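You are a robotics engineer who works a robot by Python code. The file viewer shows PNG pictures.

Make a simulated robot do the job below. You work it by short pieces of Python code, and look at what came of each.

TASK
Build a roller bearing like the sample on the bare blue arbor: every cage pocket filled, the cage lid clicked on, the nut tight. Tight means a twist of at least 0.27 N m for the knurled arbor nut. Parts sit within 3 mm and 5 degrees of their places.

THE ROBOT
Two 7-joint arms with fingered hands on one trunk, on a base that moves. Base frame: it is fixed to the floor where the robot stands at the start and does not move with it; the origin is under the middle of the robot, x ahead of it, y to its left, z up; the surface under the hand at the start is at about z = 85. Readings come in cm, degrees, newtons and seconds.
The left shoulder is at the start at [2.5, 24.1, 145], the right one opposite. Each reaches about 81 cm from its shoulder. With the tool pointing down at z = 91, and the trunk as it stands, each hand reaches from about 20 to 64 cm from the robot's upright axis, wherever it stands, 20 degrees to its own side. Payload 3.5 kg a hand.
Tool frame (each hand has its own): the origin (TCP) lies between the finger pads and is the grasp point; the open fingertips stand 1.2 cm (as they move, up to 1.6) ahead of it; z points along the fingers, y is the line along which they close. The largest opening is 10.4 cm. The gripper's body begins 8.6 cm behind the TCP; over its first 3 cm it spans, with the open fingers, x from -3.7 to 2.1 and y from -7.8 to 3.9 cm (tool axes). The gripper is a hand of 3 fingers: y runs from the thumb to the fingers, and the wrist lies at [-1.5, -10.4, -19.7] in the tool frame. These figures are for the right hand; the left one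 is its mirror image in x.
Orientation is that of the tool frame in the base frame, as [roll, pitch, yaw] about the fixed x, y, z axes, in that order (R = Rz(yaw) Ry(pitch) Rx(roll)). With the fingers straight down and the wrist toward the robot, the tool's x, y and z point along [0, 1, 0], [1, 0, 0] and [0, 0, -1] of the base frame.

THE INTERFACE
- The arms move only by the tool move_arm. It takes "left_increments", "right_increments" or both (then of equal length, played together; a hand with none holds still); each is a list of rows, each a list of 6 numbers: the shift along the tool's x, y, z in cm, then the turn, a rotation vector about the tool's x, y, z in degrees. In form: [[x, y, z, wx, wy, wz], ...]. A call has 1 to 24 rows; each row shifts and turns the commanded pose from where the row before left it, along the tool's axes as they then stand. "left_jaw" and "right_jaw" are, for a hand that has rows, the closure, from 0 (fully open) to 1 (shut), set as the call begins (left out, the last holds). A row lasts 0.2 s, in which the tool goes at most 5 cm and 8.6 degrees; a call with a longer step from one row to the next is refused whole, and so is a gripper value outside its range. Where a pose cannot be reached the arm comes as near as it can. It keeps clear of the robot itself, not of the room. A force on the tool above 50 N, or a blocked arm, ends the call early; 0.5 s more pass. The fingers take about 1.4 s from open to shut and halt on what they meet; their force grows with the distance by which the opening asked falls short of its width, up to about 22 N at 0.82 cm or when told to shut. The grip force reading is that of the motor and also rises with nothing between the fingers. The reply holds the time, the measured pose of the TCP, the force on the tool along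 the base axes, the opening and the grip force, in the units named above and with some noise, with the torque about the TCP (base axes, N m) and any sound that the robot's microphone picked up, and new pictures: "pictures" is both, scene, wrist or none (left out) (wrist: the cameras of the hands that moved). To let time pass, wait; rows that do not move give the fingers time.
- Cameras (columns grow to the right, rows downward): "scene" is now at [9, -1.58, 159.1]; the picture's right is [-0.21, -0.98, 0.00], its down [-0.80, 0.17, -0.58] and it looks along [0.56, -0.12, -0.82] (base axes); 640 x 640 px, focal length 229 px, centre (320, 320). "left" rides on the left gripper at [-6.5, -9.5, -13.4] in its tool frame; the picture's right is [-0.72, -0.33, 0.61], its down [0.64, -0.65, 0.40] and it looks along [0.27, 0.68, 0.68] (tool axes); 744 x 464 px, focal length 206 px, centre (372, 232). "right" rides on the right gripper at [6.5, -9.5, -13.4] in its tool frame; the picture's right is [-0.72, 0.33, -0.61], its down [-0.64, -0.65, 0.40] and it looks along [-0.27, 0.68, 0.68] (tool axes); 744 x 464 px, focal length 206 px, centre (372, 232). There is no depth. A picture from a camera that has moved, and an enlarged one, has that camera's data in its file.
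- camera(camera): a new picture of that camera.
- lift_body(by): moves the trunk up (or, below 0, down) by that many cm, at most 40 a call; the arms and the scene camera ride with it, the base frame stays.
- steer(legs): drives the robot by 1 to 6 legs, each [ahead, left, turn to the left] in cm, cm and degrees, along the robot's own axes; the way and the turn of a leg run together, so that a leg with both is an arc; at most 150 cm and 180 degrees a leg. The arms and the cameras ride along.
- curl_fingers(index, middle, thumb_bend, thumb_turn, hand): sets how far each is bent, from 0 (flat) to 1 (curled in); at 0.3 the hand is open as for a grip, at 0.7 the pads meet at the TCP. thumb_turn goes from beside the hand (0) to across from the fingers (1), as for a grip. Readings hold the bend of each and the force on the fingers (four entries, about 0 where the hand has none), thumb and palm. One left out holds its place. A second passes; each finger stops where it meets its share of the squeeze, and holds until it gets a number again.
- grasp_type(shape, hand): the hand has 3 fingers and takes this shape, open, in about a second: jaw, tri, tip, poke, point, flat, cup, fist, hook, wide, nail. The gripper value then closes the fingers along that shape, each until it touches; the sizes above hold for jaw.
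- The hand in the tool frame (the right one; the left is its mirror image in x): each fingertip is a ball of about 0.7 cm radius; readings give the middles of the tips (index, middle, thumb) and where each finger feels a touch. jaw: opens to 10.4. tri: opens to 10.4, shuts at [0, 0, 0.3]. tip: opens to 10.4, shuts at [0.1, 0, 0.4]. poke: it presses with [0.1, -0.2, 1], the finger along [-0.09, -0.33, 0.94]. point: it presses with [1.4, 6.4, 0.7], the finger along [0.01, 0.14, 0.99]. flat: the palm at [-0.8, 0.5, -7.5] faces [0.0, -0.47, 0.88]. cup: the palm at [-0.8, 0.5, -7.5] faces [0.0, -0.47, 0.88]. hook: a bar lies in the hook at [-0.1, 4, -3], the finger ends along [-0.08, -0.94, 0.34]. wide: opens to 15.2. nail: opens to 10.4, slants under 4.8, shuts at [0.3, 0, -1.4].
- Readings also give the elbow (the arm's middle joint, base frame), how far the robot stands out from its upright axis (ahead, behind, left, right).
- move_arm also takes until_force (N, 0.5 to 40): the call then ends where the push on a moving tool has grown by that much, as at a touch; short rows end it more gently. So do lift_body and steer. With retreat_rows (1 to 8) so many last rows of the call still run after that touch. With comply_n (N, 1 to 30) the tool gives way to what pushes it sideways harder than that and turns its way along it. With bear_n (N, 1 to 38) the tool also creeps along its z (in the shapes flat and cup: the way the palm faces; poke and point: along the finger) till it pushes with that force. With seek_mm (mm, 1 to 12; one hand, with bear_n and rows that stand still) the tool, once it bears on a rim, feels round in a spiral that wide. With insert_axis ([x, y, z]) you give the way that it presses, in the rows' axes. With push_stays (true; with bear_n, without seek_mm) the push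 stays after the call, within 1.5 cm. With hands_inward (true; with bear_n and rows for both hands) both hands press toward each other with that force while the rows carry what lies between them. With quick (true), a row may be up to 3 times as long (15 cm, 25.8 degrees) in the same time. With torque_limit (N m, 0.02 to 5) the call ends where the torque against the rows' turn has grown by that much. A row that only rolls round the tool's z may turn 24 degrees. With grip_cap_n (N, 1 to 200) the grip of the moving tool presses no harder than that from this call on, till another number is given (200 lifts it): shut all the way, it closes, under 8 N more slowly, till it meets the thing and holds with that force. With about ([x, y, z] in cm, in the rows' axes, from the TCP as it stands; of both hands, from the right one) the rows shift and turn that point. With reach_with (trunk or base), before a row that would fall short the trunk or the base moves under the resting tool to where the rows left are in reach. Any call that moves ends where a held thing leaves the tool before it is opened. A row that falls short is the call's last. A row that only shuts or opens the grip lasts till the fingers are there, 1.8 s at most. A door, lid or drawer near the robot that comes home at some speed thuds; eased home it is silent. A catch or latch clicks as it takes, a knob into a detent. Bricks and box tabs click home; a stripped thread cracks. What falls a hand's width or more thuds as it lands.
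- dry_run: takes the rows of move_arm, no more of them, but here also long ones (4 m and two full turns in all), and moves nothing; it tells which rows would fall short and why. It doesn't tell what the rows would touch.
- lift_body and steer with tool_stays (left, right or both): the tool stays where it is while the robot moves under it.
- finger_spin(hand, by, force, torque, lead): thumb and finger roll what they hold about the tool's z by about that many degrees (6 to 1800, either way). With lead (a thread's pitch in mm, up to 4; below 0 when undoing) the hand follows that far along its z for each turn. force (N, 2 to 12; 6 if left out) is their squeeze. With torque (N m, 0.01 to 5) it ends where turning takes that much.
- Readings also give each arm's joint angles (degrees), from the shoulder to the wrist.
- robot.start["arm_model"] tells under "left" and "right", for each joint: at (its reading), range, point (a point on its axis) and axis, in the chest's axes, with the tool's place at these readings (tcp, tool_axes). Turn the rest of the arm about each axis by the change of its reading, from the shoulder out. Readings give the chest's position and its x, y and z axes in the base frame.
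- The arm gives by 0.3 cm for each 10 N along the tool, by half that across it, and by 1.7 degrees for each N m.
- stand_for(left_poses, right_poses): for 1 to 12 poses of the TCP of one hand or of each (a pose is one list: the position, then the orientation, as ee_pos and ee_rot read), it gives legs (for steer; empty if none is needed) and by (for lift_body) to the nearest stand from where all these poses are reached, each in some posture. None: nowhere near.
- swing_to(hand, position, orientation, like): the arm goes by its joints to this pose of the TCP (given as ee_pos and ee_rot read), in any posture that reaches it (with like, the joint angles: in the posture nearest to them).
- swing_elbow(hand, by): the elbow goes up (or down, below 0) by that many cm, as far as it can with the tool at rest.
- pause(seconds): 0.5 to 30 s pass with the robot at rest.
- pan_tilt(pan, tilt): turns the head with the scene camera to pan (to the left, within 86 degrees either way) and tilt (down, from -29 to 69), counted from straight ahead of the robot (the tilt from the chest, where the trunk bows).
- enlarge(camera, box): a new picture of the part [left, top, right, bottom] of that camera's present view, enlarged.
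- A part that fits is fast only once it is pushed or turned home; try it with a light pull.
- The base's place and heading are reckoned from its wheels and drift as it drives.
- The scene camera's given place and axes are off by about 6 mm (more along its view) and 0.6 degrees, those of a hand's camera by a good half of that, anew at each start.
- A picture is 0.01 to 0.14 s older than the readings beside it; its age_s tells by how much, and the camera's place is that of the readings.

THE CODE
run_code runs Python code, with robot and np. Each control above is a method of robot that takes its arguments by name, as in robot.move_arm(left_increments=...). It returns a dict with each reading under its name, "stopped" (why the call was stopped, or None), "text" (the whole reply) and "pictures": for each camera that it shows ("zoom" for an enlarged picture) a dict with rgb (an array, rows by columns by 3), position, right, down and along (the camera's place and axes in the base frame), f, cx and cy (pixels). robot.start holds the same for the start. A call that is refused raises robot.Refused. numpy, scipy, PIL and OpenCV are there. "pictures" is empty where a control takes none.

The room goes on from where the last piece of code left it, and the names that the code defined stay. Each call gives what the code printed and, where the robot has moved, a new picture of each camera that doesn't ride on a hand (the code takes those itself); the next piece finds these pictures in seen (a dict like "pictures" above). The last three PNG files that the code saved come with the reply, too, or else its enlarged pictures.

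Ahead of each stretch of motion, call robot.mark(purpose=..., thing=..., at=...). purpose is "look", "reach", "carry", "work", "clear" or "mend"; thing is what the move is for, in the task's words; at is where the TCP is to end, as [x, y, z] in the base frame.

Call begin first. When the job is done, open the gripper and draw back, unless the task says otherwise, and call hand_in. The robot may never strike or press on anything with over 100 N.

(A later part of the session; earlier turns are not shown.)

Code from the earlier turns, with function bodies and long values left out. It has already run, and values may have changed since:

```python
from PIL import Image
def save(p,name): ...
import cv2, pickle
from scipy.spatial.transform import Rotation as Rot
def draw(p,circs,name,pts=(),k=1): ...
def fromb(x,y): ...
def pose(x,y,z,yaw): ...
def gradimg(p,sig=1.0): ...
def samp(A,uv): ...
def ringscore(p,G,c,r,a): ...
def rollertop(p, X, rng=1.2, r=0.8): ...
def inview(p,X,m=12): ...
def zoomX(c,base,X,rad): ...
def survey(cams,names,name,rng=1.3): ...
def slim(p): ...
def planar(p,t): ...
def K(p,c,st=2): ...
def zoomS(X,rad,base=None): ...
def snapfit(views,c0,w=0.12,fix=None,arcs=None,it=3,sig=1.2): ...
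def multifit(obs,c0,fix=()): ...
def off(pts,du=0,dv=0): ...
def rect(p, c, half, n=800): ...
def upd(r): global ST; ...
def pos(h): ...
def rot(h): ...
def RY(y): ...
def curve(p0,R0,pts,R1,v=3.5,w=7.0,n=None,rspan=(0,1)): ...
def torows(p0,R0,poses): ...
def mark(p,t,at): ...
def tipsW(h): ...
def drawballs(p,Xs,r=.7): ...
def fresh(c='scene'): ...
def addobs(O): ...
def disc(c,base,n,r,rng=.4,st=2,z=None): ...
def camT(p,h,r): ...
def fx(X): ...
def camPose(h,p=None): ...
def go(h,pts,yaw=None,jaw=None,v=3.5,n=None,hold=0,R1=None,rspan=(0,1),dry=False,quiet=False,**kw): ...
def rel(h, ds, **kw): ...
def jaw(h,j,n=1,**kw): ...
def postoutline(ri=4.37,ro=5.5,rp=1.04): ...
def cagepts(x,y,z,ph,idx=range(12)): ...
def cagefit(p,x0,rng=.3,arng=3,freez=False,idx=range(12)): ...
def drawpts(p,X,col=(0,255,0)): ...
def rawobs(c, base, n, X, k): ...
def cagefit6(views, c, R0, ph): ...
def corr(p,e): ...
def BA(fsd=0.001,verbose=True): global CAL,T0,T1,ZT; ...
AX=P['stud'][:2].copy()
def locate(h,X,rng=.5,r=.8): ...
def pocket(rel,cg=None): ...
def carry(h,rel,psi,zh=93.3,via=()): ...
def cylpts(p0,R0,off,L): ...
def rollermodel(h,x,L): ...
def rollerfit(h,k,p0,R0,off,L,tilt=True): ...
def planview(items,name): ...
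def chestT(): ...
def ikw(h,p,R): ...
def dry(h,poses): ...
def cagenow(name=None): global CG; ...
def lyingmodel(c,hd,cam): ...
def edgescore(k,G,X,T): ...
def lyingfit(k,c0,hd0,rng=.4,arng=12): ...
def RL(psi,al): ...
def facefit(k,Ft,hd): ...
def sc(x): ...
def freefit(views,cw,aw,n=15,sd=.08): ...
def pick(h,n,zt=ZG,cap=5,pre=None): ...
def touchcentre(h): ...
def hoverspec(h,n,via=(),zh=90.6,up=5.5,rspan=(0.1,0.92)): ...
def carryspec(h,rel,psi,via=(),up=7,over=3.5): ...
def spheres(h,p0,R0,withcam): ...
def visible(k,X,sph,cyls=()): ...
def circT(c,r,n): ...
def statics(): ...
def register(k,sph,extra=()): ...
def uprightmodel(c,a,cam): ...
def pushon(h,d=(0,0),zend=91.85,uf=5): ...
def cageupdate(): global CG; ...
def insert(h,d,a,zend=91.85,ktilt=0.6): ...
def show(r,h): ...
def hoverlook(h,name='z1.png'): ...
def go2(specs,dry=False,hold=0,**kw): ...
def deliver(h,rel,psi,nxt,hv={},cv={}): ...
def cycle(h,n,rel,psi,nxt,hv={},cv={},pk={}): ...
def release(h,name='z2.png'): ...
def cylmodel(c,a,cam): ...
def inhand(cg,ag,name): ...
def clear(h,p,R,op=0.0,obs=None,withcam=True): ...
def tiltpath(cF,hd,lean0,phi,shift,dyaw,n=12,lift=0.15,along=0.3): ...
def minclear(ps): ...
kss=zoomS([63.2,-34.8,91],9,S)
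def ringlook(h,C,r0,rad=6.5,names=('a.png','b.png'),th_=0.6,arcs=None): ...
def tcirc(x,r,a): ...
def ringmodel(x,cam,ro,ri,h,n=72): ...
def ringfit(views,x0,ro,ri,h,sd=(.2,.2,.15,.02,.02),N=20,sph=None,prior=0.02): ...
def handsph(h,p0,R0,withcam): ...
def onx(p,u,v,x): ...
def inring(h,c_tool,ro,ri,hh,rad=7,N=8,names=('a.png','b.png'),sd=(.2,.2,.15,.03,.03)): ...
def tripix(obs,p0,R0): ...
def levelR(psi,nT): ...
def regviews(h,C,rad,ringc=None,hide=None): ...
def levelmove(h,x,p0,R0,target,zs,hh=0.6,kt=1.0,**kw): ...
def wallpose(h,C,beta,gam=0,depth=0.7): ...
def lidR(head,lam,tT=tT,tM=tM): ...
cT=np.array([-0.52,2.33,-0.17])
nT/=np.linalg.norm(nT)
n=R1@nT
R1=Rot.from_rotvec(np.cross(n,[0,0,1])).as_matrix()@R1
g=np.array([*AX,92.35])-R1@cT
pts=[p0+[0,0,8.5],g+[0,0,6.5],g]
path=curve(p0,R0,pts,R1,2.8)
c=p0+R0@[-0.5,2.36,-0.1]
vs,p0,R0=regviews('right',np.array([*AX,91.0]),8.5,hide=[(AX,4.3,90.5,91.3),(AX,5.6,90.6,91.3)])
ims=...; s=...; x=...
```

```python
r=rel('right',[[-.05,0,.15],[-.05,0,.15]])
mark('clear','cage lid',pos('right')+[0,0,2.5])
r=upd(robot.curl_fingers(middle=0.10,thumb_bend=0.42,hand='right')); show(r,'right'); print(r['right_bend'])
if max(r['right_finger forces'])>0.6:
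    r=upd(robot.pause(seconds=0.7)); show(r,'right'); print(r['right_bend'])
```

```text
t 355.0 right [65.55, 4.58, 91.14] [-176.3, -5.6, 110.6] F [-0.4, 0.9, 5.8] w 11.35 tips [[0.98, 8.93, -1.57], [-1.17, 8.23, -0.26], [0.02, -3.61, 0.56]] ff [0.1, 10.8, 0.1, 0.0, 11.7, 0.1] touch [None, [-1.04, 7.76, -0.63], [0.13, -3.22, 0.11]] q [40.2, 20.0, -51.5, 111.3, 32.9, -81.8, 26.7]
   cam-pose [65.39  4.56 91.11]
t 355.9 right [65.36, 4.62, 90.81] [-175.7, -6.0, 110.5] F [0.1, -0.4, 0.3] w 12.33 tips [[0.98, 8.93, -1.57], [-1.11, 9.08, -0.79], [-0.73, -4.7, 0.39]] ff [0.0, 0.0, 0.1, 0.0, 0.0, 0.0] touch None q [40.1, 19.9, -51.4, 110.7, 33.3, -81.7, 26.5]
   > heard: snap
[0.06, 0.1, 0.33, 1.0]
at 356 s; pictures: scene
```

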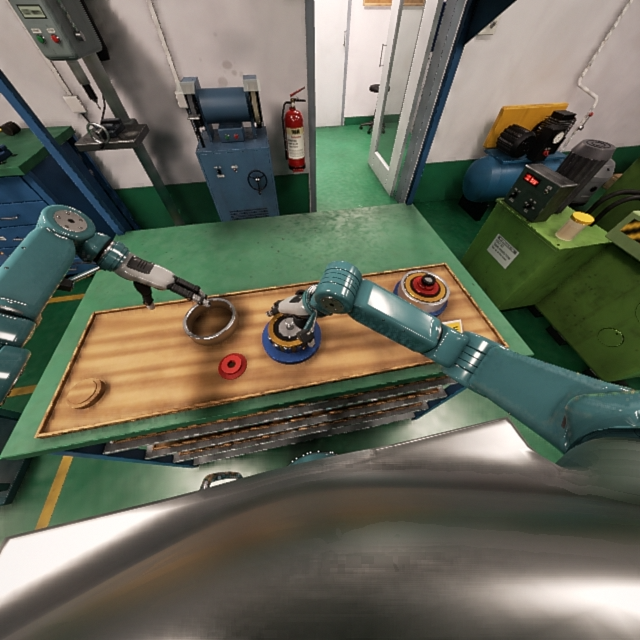

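```python
vs,p0,R0=regviews('right',np.array([*AX,90.5]),8.5,hide=[(AX,4.3,90.5,91.3),(AX,5.6,90.5,91.2)])
x,s,ims=ringfit([v[0] for v in vs],[*AX,91.1,0.0,0.0],5.51,4.34,0.5,sph=[v[1] for v in vs],N=16,sd=(.08,.08,.15,.02,.02))
print(x[:3],np.degrees(x[3:]),s,'to axis',AX-x[:2])
save(ims[0],'a.png'); save(ims[1],'b.png'); Image.fromarray(cv2.resize(vs[2][0]['rgb'],None,fx=2,fy=2,interpolation=cv2.INTER_CUBIC)).save('c.png')
```

```text
view 0 reg [ 0.01 -0.04  0.  ] 4.8 135
view 1 reg [0. 0. 0.] 0 0
view 2 reg [0.08 0.02 0.  ] 5.42 159
[67.78  5.06 91.26] [-0.27  0.64] 10.869258356805041 to axis [-0.05 -0.  ]
at 356 s; pictures: a.png, b.png, c.png
```

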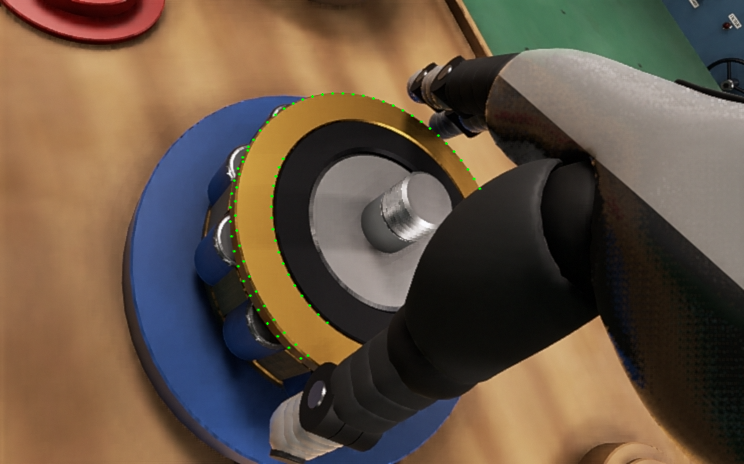

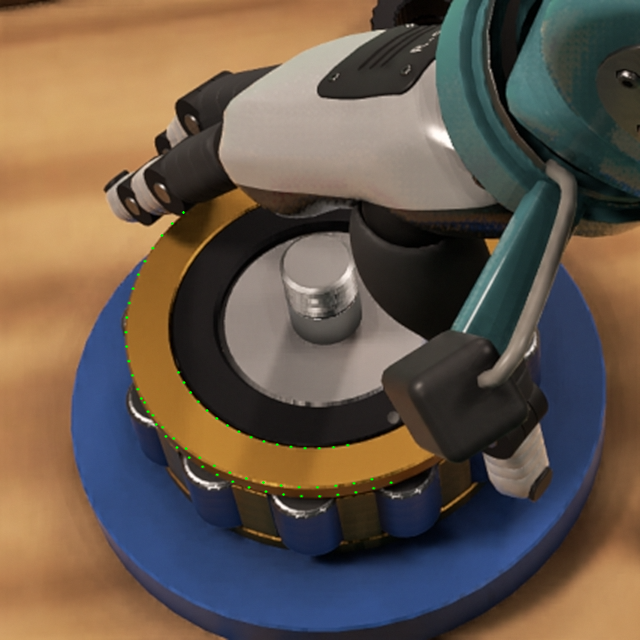

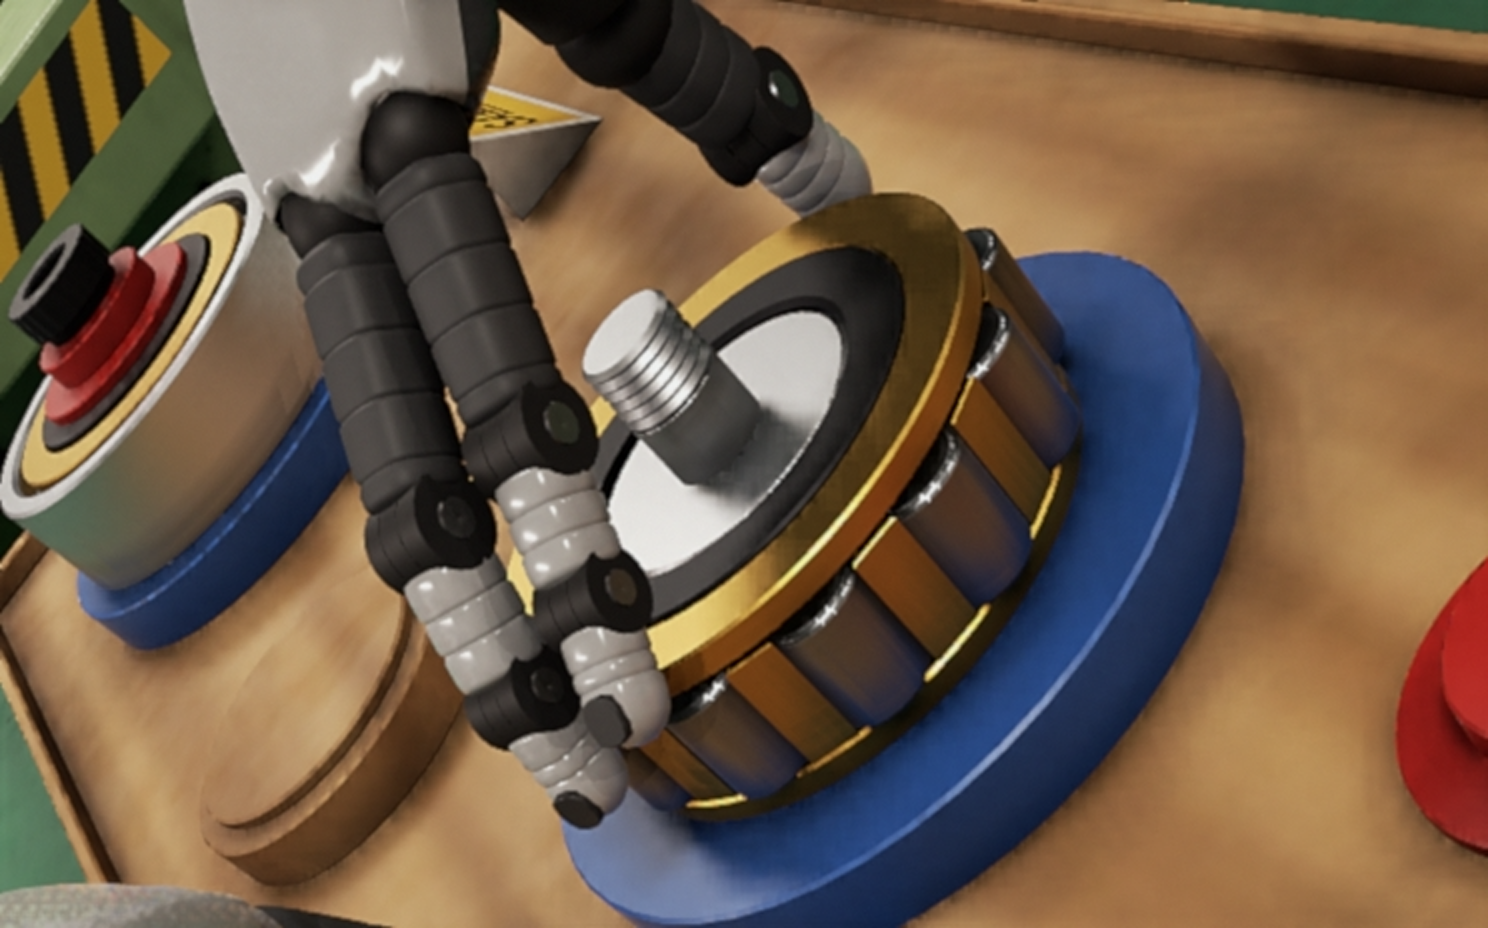

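```python
SC=np.array([63.14,-34.74])
kk=kss
res={}
for nm,z,rr,arcs in (('outer o',91.02,6.7,(90,270)),('outer i',91.02,6.15,None),('lid o',91.0,5.5,(80,280)),('lid o near',91.0,5.48,(-70,70)),('black o',91.2,4.22,(60,140)),('black o',91.2,4.22,(-140,-60)),('red',91.6,3.48,(60,130)),('base',87.42,7.75,(-70,70))):
    f=snapfit([kk],[*SC,z,rr],w=0.15,fix=[0,1,3],arcs=arcs); print(nm,f)
cs=[[*SC,91.02,6.7],[*SC,91.0,5.5],[*SC,91.3,4.2],[*SC,91.72,3.46],[*SC,87.42,7.75]]
draw(kk,cs,'a.png',k=2)
```

```text
outer o [ 63.14 -34.74  91.15   6.7    0.01  56.  ]
outer i [ 63.14 -34.74  91.14   6.15   0.03  80.  ]
lid o [ 63.14 -34.74  91.14   5.5    0.01  59.  ]
lid o near [ 63.14 -34.74  90.99   5.48   0.01  60.  ]
black o [ 63.14 -34.74  91.31   4.22   0.01  39.  ]
black o [ 63.14 -34.74  91.34   4.22   0.03  37.  ]
red [ 63.14 -34.74  91.69   3.48   0.01  60.  ]
base [ 63.14 -34.74  87.34   7.75   0.01  60.  ]
at 356 s; pictures: a.png
```

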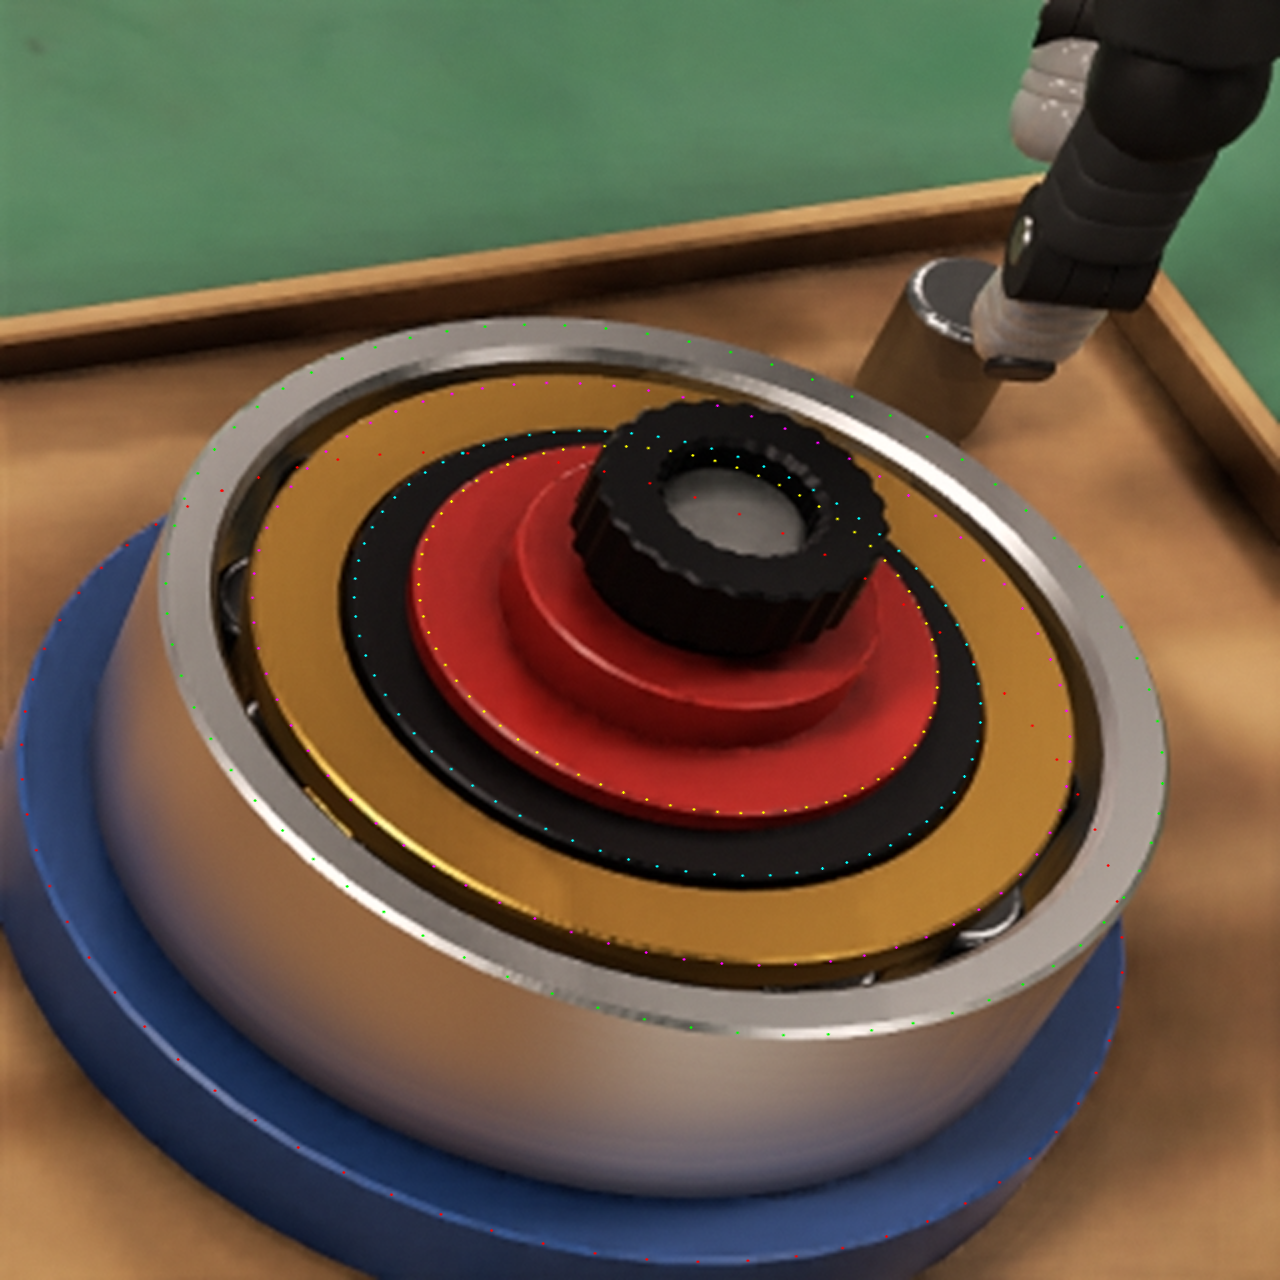

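```python
LC=np.array([67.77,5.06]); R1=RY(20); g=np.array([*LC,93.2])-R1@[-0.12,-0.08,0]
mark('reach','cage lid',g-[0,0,.7])
p0,R0=camPose('right')
r=go('right',[p0+[0,0,1.2],p0+[0.3,0.1,2.6]],v=1.5)
r=go('right',[g],R1=R1,n=6,jaw=0.16,grip_cap_n=200,hold=2); print(r['right_shape'])
vs,p0,R0=regviews('right',np.array([*AX,91.0]),8.5,hide=[(AX,4.3,90.5,91.3),(AX,5.6,90.5,91.2)])
tw=[p0+R0@t for t in r['right_fingertips']]; print([(round(np.linalg.norm(t[:2]-LC),2),round(t[2],2)) for t in tw])
draw(vs[0][0],[[*LC,91.26,5.5]],'a.png',tw); draw(vs[2][0],[[*LC,91.26,5.5]],'c.png',tw)
```

```text
t 356.9 right [65.65, 4.58, 93.35] [-175.7, -6.0, 110.5] F [-0.5, -0.2, 0.3] w 12.32 tips [[0.98, 8.93, -1.57], [-1.11, 9.08, -0.79], [-0.73, -4.7, 0.39]] ff [0.0, 0.0, 0.0, 0.1, 0.1, 0.1] touch None q [42.7, 18.9, -50.3, 112.3, 35.1, -85.7, 27.6]
   cam-pose [65.62  4.85 93.41] err [-0.13  0.19 -0.09] rot err [0.08 0.09 0.11]
t 358.6 right [67.72, 4.98, 93.16] [179.8, 0.3, 110.0] F [-0.3, 0.3, 0.4] w 9.1 tips [[0.56, 4.84, 0.65], [-1.1, 5.01, 0.44], [0.09, -5.19, 0.31]] ff [0.0, 0.0, 0.0, 0.0, 0.0, 0.0] touch None q [43.5, 17.4, -53.6, 111.4, 26.4, -83.4, 27.9]
   cam-pose [67.8   5.07 93.12] err [-0.   -0.13 -0.08] rot err [-0.09 -0.27 -0.05]
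jaw
view 0 reg [-0.11 -0.01  0.  ] 5.58 145
view 1 reg [0. 0. 0.] 0 0
view 2 reg [0.08 0.02 0.  ] 5.75 168
[(np.float64(5.01), np.float64(92.48)), (np.float64(5.27), np.float64(92.7)), (np.float64(5.05), np.float64(92.79))]
at 359 s; pictures: scene, a.png, c.png
```

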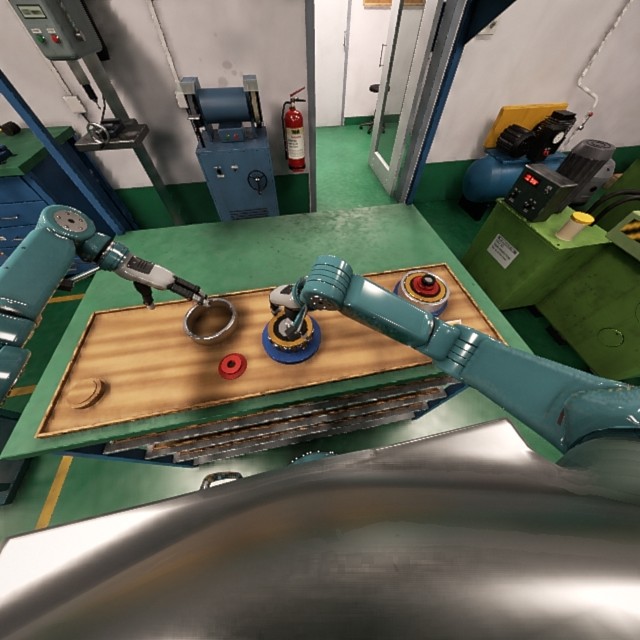

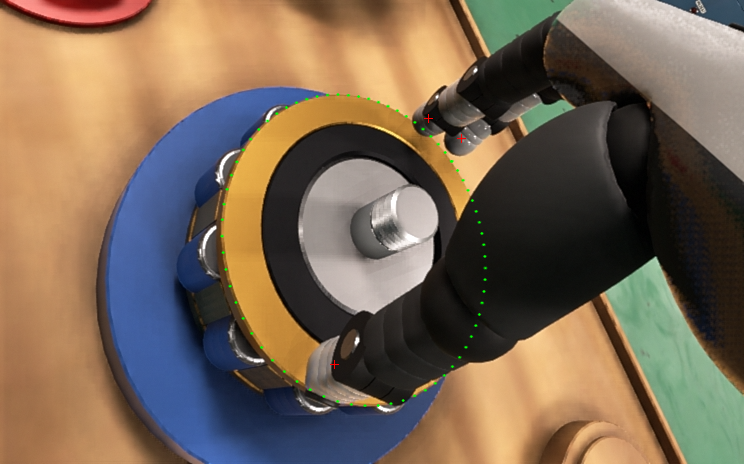

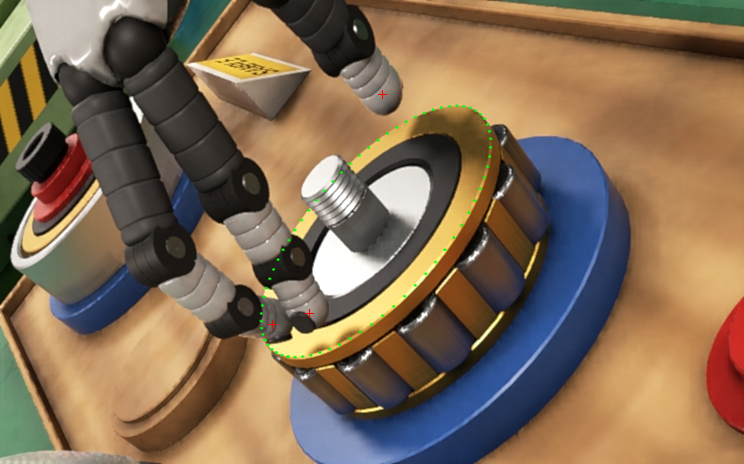

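```python
mark('work','cage lid',[g[0],g[1],92.0])
rows=[[0,-0.05,0.2,-0.6,0,0],[0,-0.04,0.2,-0.5,0,0]]+[[0,0,0.15,0,0,0]]*10
r=upd(robot.move_arm(right_increments=rows,until_force=24)); show(r,'right')
def lidcheck(h='right'):
    vs,p0,R0=regviews(h,np.array([*AX,90.8]),8.5,hide=[(AX,4.3,90.5,91.3),(AX,5.6,90.5,91.2)])
    x,s,ims=ringfit([v[0] for v in vs],[*LC,91.12,0.0,0.0],5.51,4.34,0.5,sph=[v[1] for v in vs],N=16,sd=(.08,.08,.15,.02,.02))
    print('lid',x[:3],np.degrees(x[3:]),s)
    save(ims[0],'a.png'); save(ims[1],'b.png'); Image.fromarray(cv2.resize(vs[2][0]['rgb'],None,fx=2,fy=2,interpolation=cv2.INTER_CUBIC)).save('c.png'); return x
x=lidcheck()
```

```text
t 361.5 right [67.94, 5.16, 92.23] [178.1, 0.4, 110.0] F [-2.2, -0.9, 16.8] w 8.7 tips [[0.6, 5.26, 0.46], [-1.09, 4.59, 0.27], [-0.14, -5.11, 0.37]] ff [0.3, 9.4, 0.1, 0.1, 8.8, 0.0] touch [[0.69, 5.32, 1.02], [-0.87, 4.59, 1.13], [-0.1, -5.07, 0.82]] q [41.7, 18.1, -54.2, 111.2, 24.3, -80.2, 27.8]
view 0 reg [0.01 0.03 0.  ] 5.1 138
view 1 reg [0. 0. 0.] 0 0
view 2 reg [0.01 0.09 0.  ] 5.21 171
lid [67.78  5.09 91.27] [-0.1   0.33] 11.53043838308536
at 362 s; pictures: scene, a.png, b.png, c.png
```

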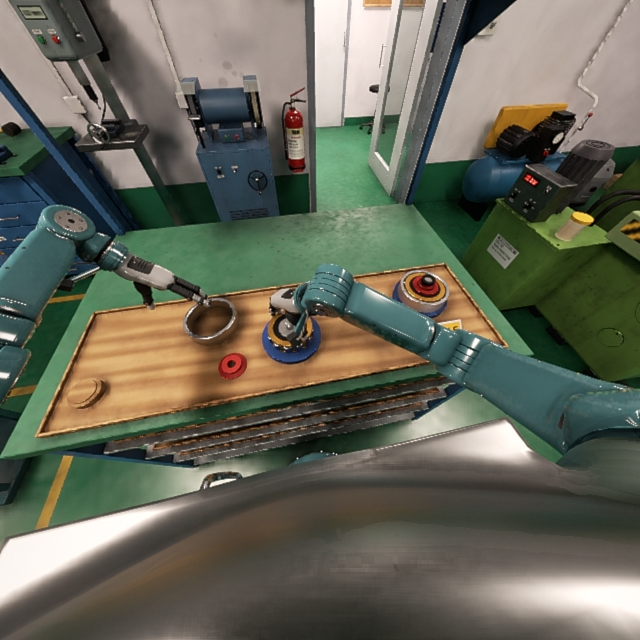

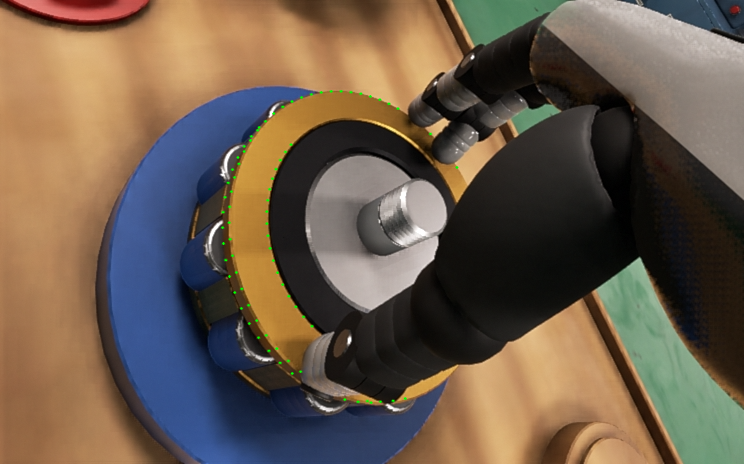

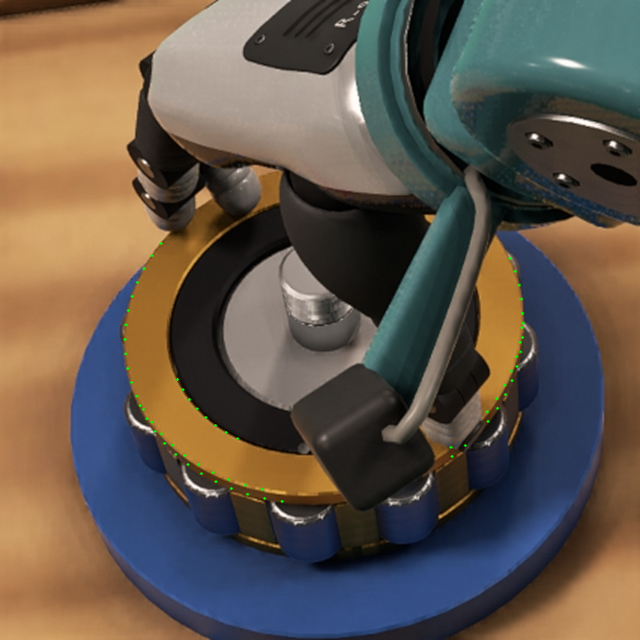

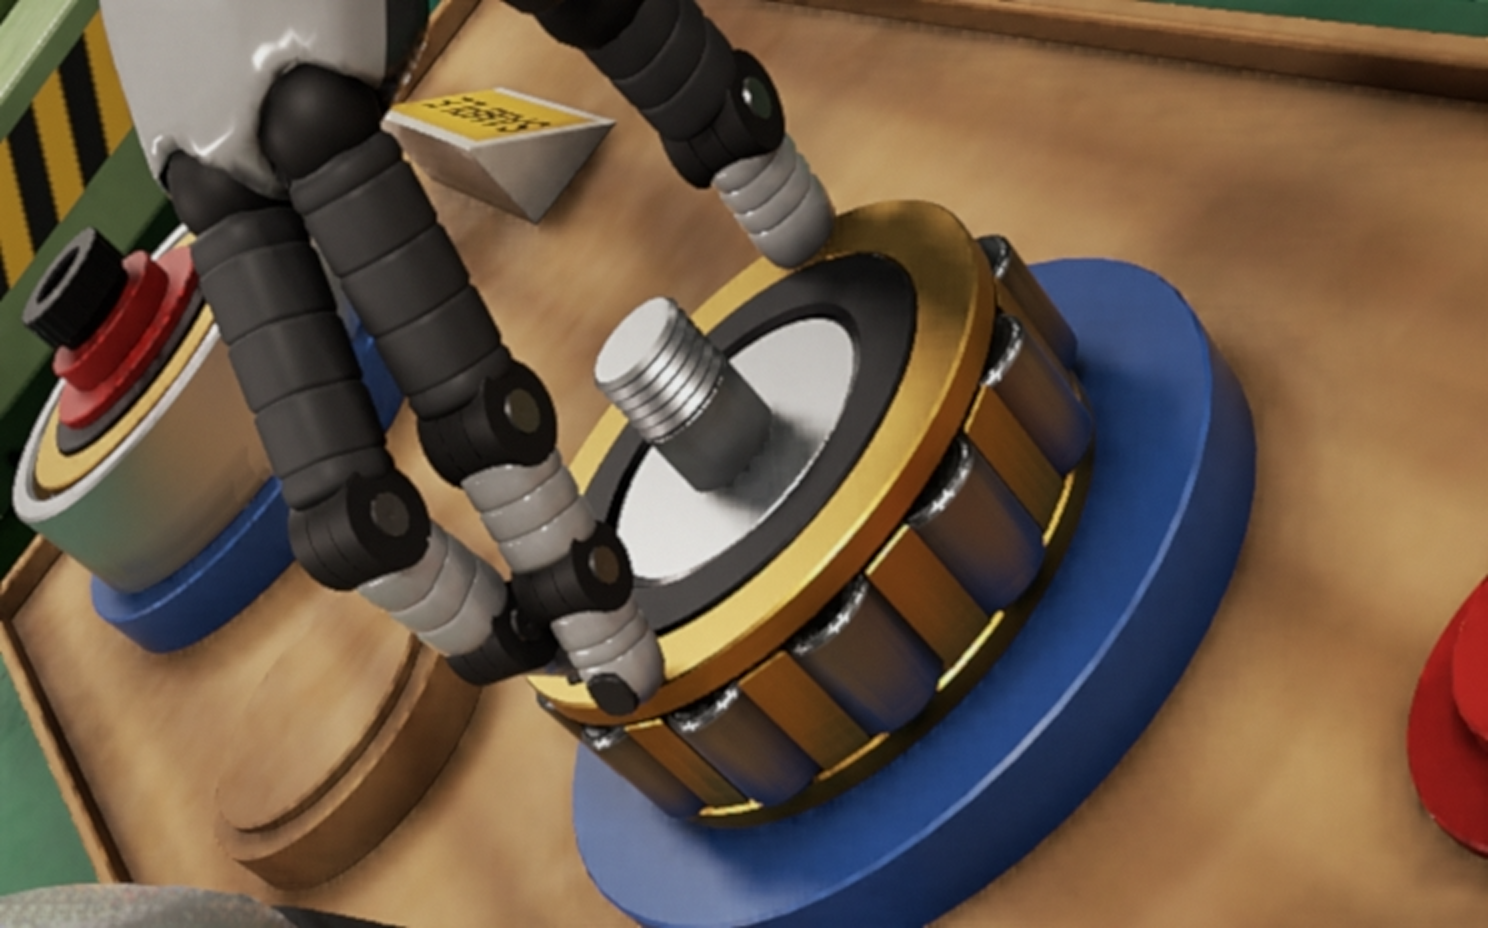

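```python
rows=[[0,0.02,0.15,0,0,0]]*11
r=upd(robot.move_arm(right_increments=rows,until_force=18)); show(r,'right')
x=lidcheck()
```

```text
t 365.4 right [68.29, 5.31, 92.35] [177.8, 0.6, 109.9] F [-0.7, -0.3, 4.4] w 8.72 tips [[0.66, 5.26, 0.43], [-1.11, 4.94, 0.4], [-0.02, -5.42, 0.14]] ff [0.1, 1.5, 0.1, 0.0, 6.7, 0.0] touch [None, [-0.59, 5.01, 1.15], [-0.14, -5.63, 0.84]] q [42.0, 17.6, -54.1, 110.6, 24.0, -80.0, 27.5]
   > stopped in row 10 (right hand): the force on the tool changed by as much as was asked; the commanded pose now lies on the row's line, as far along as the tool got
view 0 reg [-0.07 -0.25  0.  ] 5.58 139
view 1 reg [0. 0. 0.] 0 0
view 2 reg [0.04 0.01 0.  ] 5.25 172
lid [67.78  5.1  91.28] [-0.14  0.42] 11.52297279110319
at 365 s; pictures: scene, a.png, b.png, c.png
```

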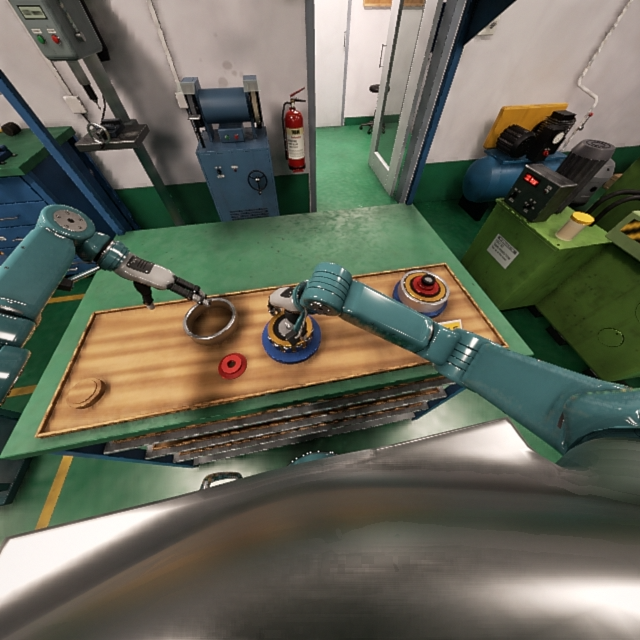

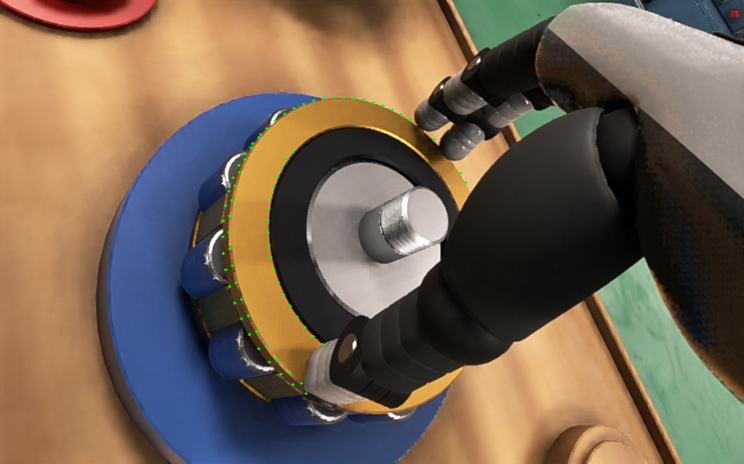

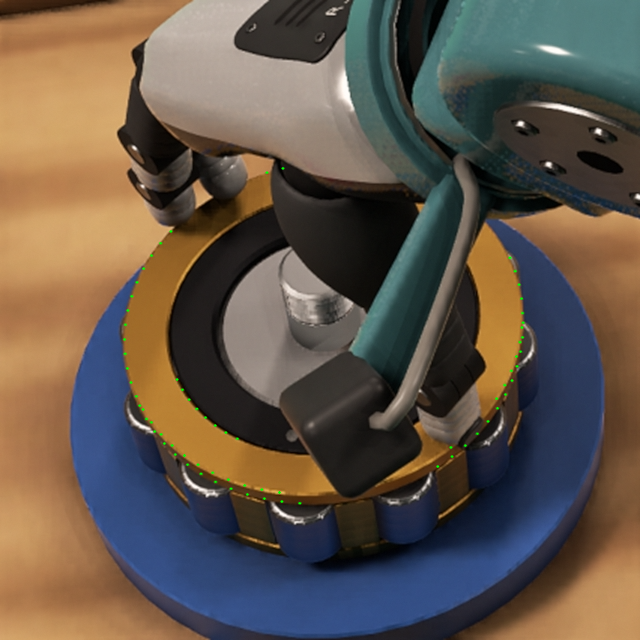

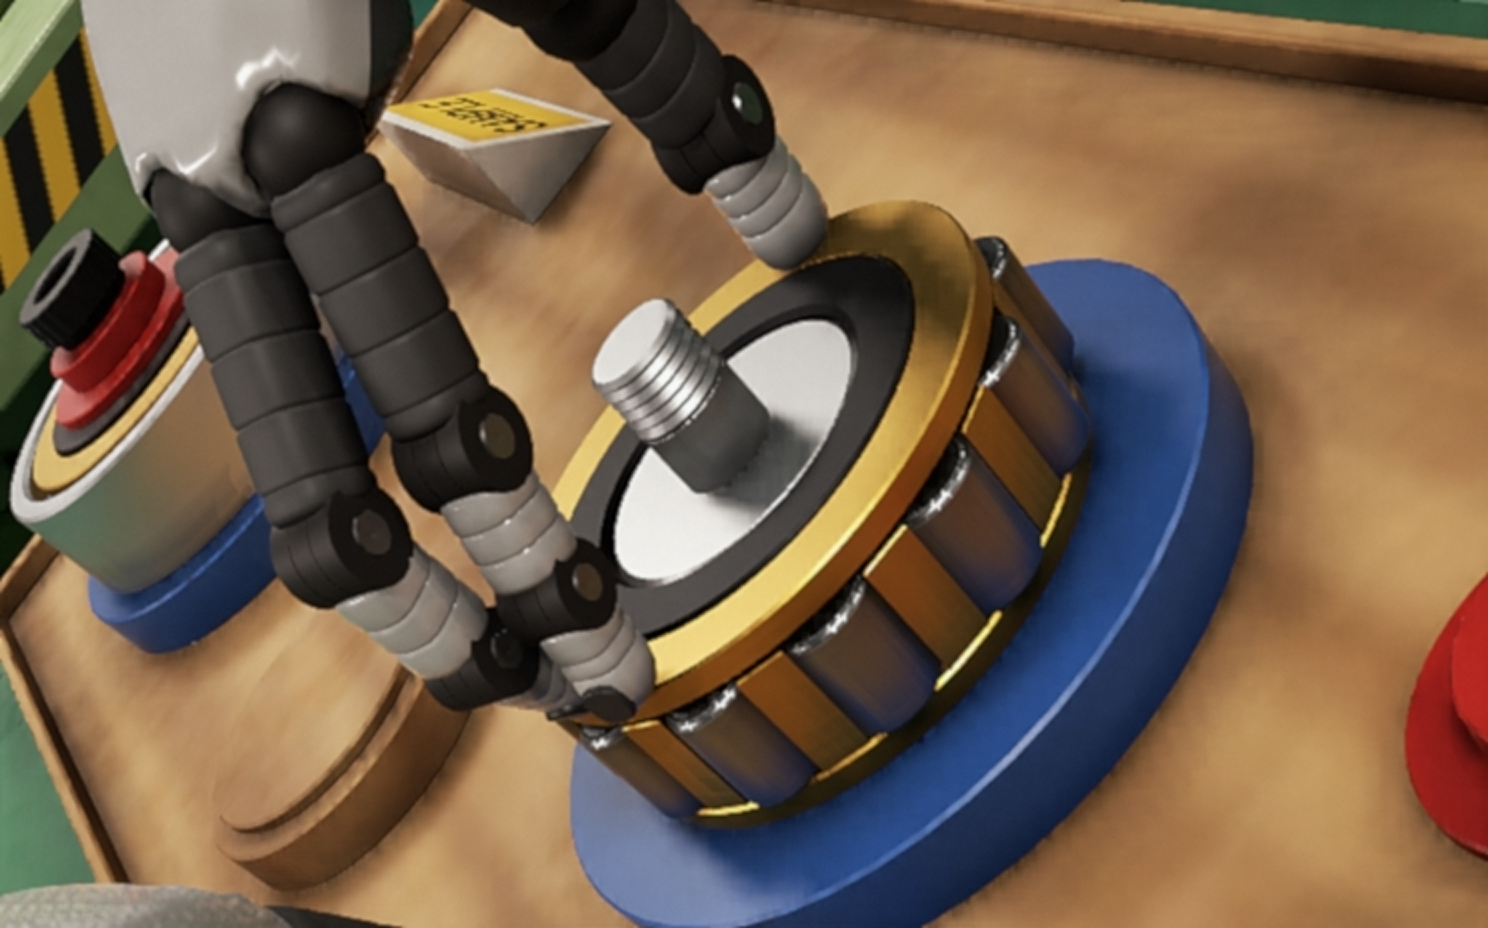

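```python
bl=fresh('left'); cam=K(bl,'left')['position']; d=cam[:2]-LC; d/=np.linalg.norm(d); print(cam,np.degrees(np.arctan2(cam[2]-90.5,np.linalg.norm(cam[:2]-LC)-5.5)))
sh=np.array([0.04,0.01,0])
kl=K(zoomX('left',bl,[*(LC+5.5*d),90.5],3),'left'); kl=dict(kl,position=kl['position']-sh)
kl['rgb']=np.clip(255*(kl['rgb']/255.)**0.7,0,255).astype(np.uint8)
Image.fromarray(cv2.resize(kl['rgb'],None,fx=2,fy=2,interpolation=cv2.INTER_CUBIC)).save('a.png')
im=draw(kl,[[*LC,91.27,5.5],[*LC,90.77,5.53],[*LC,90.5,5.53]],None,k=2); save(im,'b.png')
Sb=fresh('scene'); ks=zoomS([*(LC+[-4.5,2.5]),90.5],3,Sb); ks['rgb']=np.clip(255*(ks['rgb']/255.)**0.7,0,255).astype(np.uint8); draw(ks,[[*LC,91.27,5.5],[*LC,90.77,5.53]],'c.png',k=1.6)
```

```text
[ 82.52  39.04 107.67] 28.555159224200246
at 365 s; pictures: a.png, b.png, c.png
```

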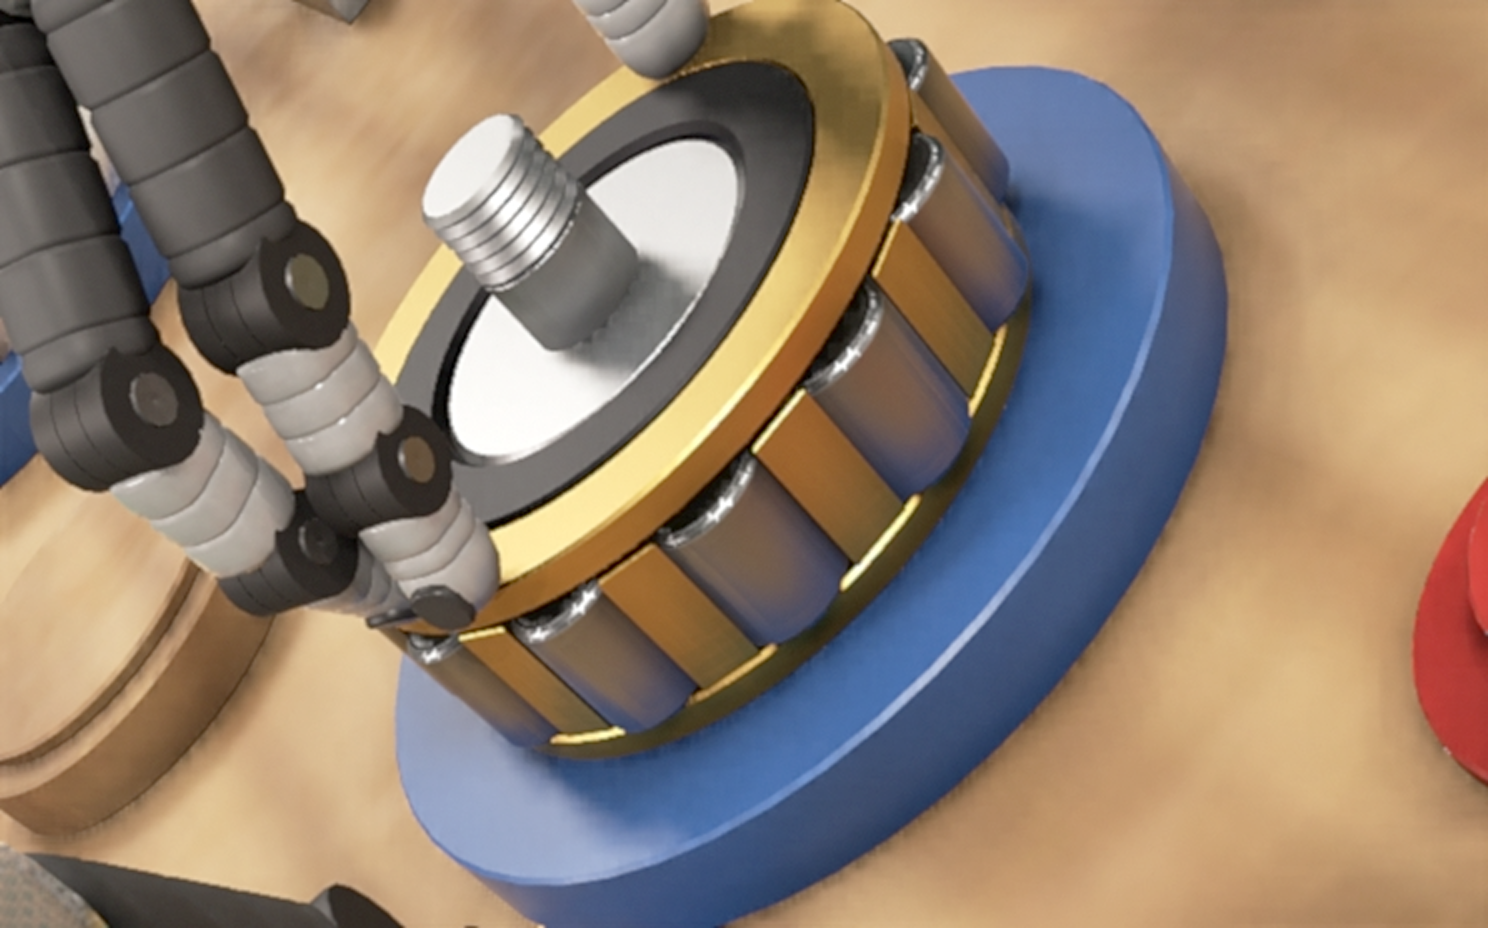

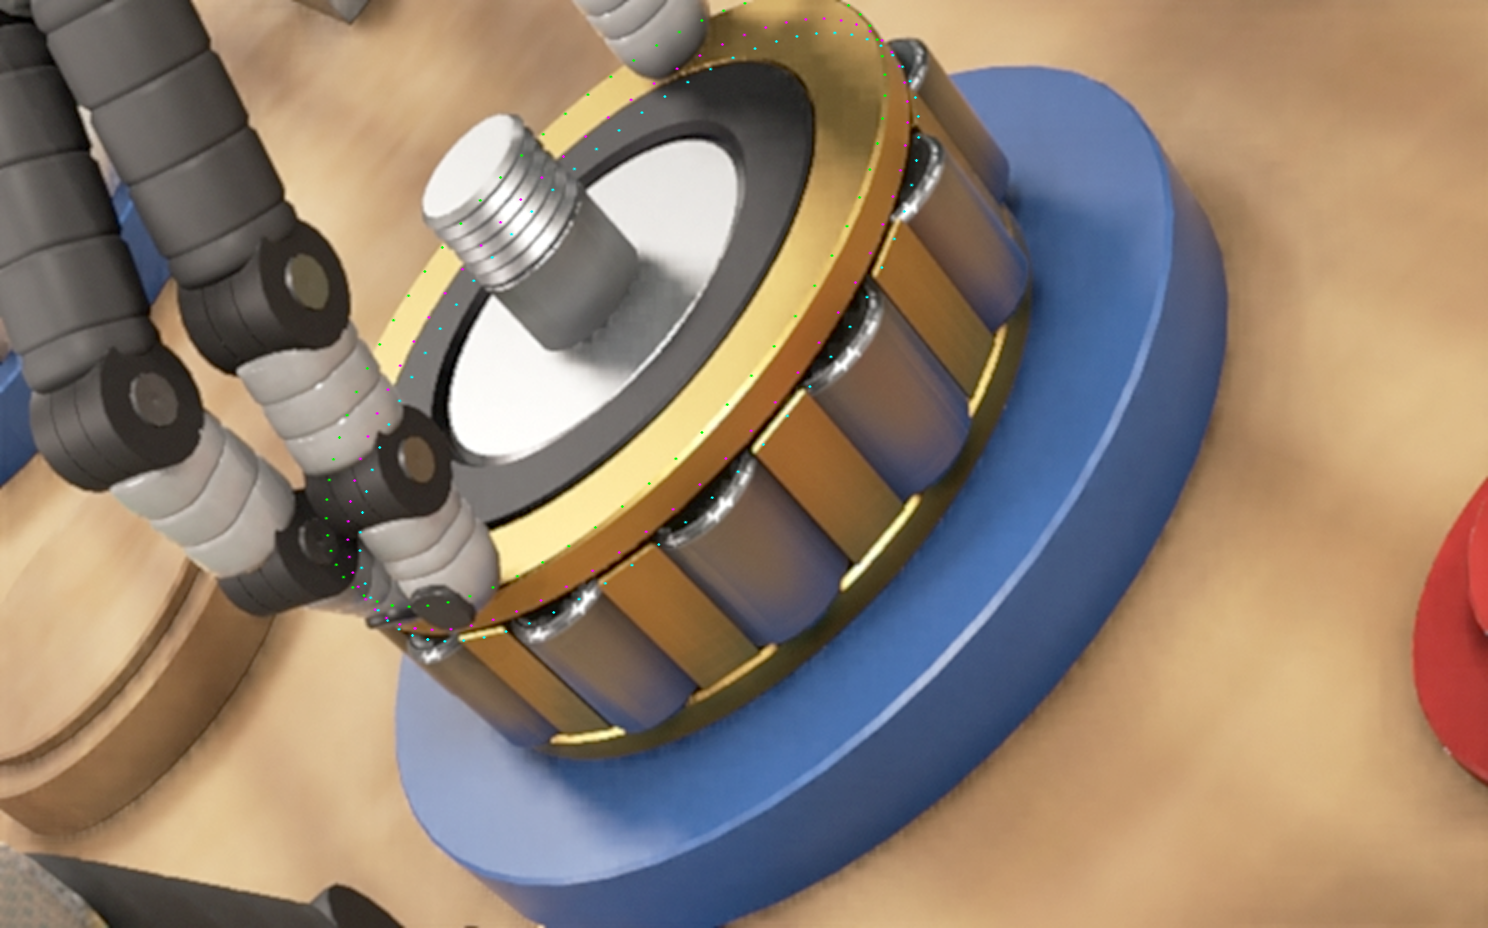

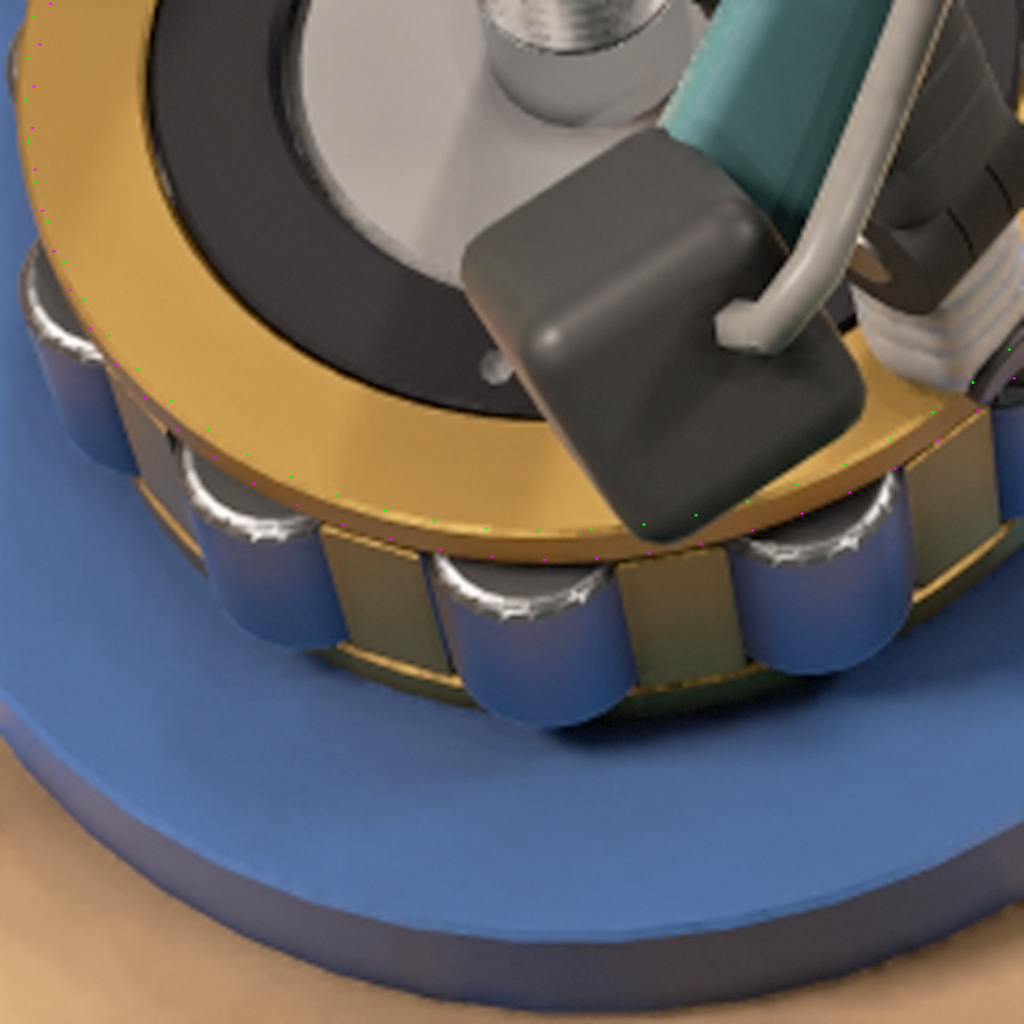

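```python
tT=np.array([0.15,-3.65,0.48]); tM=np.array([-1.15,8.25,-0.27]); mid=(tT+tM)/2
RLid=lidR(14.5,4,tT,tM); g=np.array([*LC,91.02])-RLid@mid
mark('reach','cage lid',g)
p0,R0=camPose('right')
r=go('right',[p0+[0,0,1.0]],n=2,grip_cap_n=16)
r=upd(robot.curl_fingers(index=0.07,middle=0.10,hand='right')); show(r,'right'); print(r['right_bend'])
r=go('right',[g+[0,0,2.1]],R1=RLid,n=7); print(r['right_bend'])
```

```text
t 366.2 right [68.38, 5.24, 93.23] [177.7, 0.5, 109.9] F [-0.2, 0.0, 0.7] w 8.85 tips [[0.57, 5.1, 0.43], [-1.1, 4.95, 0.39], [0.0, -5.07, 0.38]] ff [0.0, 0.0, 0.1, 0.0, 0.0, 0.0] touch None q [42.6, 17.5, -53.7, 111.4, 24.5, -81.1, 27.7]
   cam-pose [68.34  5.19 93.04] err [ 0.11  0.22 -0.21] rot err [ 0.14 -0.09  0.04]
t 367.5 right [68.39, 5.23, 93.22] [177.6, 0.5, 109.9] F [-0.4, -0.6, -0.4] w 10.93 tips [[0.86, 7.18, -0.36], [-1.17, 8.19, -0.42], [0.01, -5.22, 0.2]] ff [0.0, 0.0, 0.1, 0.1, 0.0, 0.0] touch None q [42.5, 17.5, -53.7, 111.4, 24.5, -81.1, 27.7]
[0.2, 0.17, 0.33, 0.98]
t 369.2 right [65.45, 4.72, 93.37] [-176.8, -4.7, 110.9] F [0.2, 0.5, 0.7] w 10.94 tips [[0.86, 7.18, -0.36], [-1.1, 9.27, -0.83], [0.01, -5.22, 0.2]] ff [0.0, 0.0, 0.0, 0.0, 0.1, 0.0] touch None q [41.9, 19.3, -50.6, 113.8, 33.3, -85.5, 27.4]
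   cam-pose [65.41  4.78 93.41] err [-0.05  0.08  0.02] rot err [0.26 0.17 0.04]
[0.2, 0.1, 0.33, 1.0]
at 369 s; pictures: scene
```

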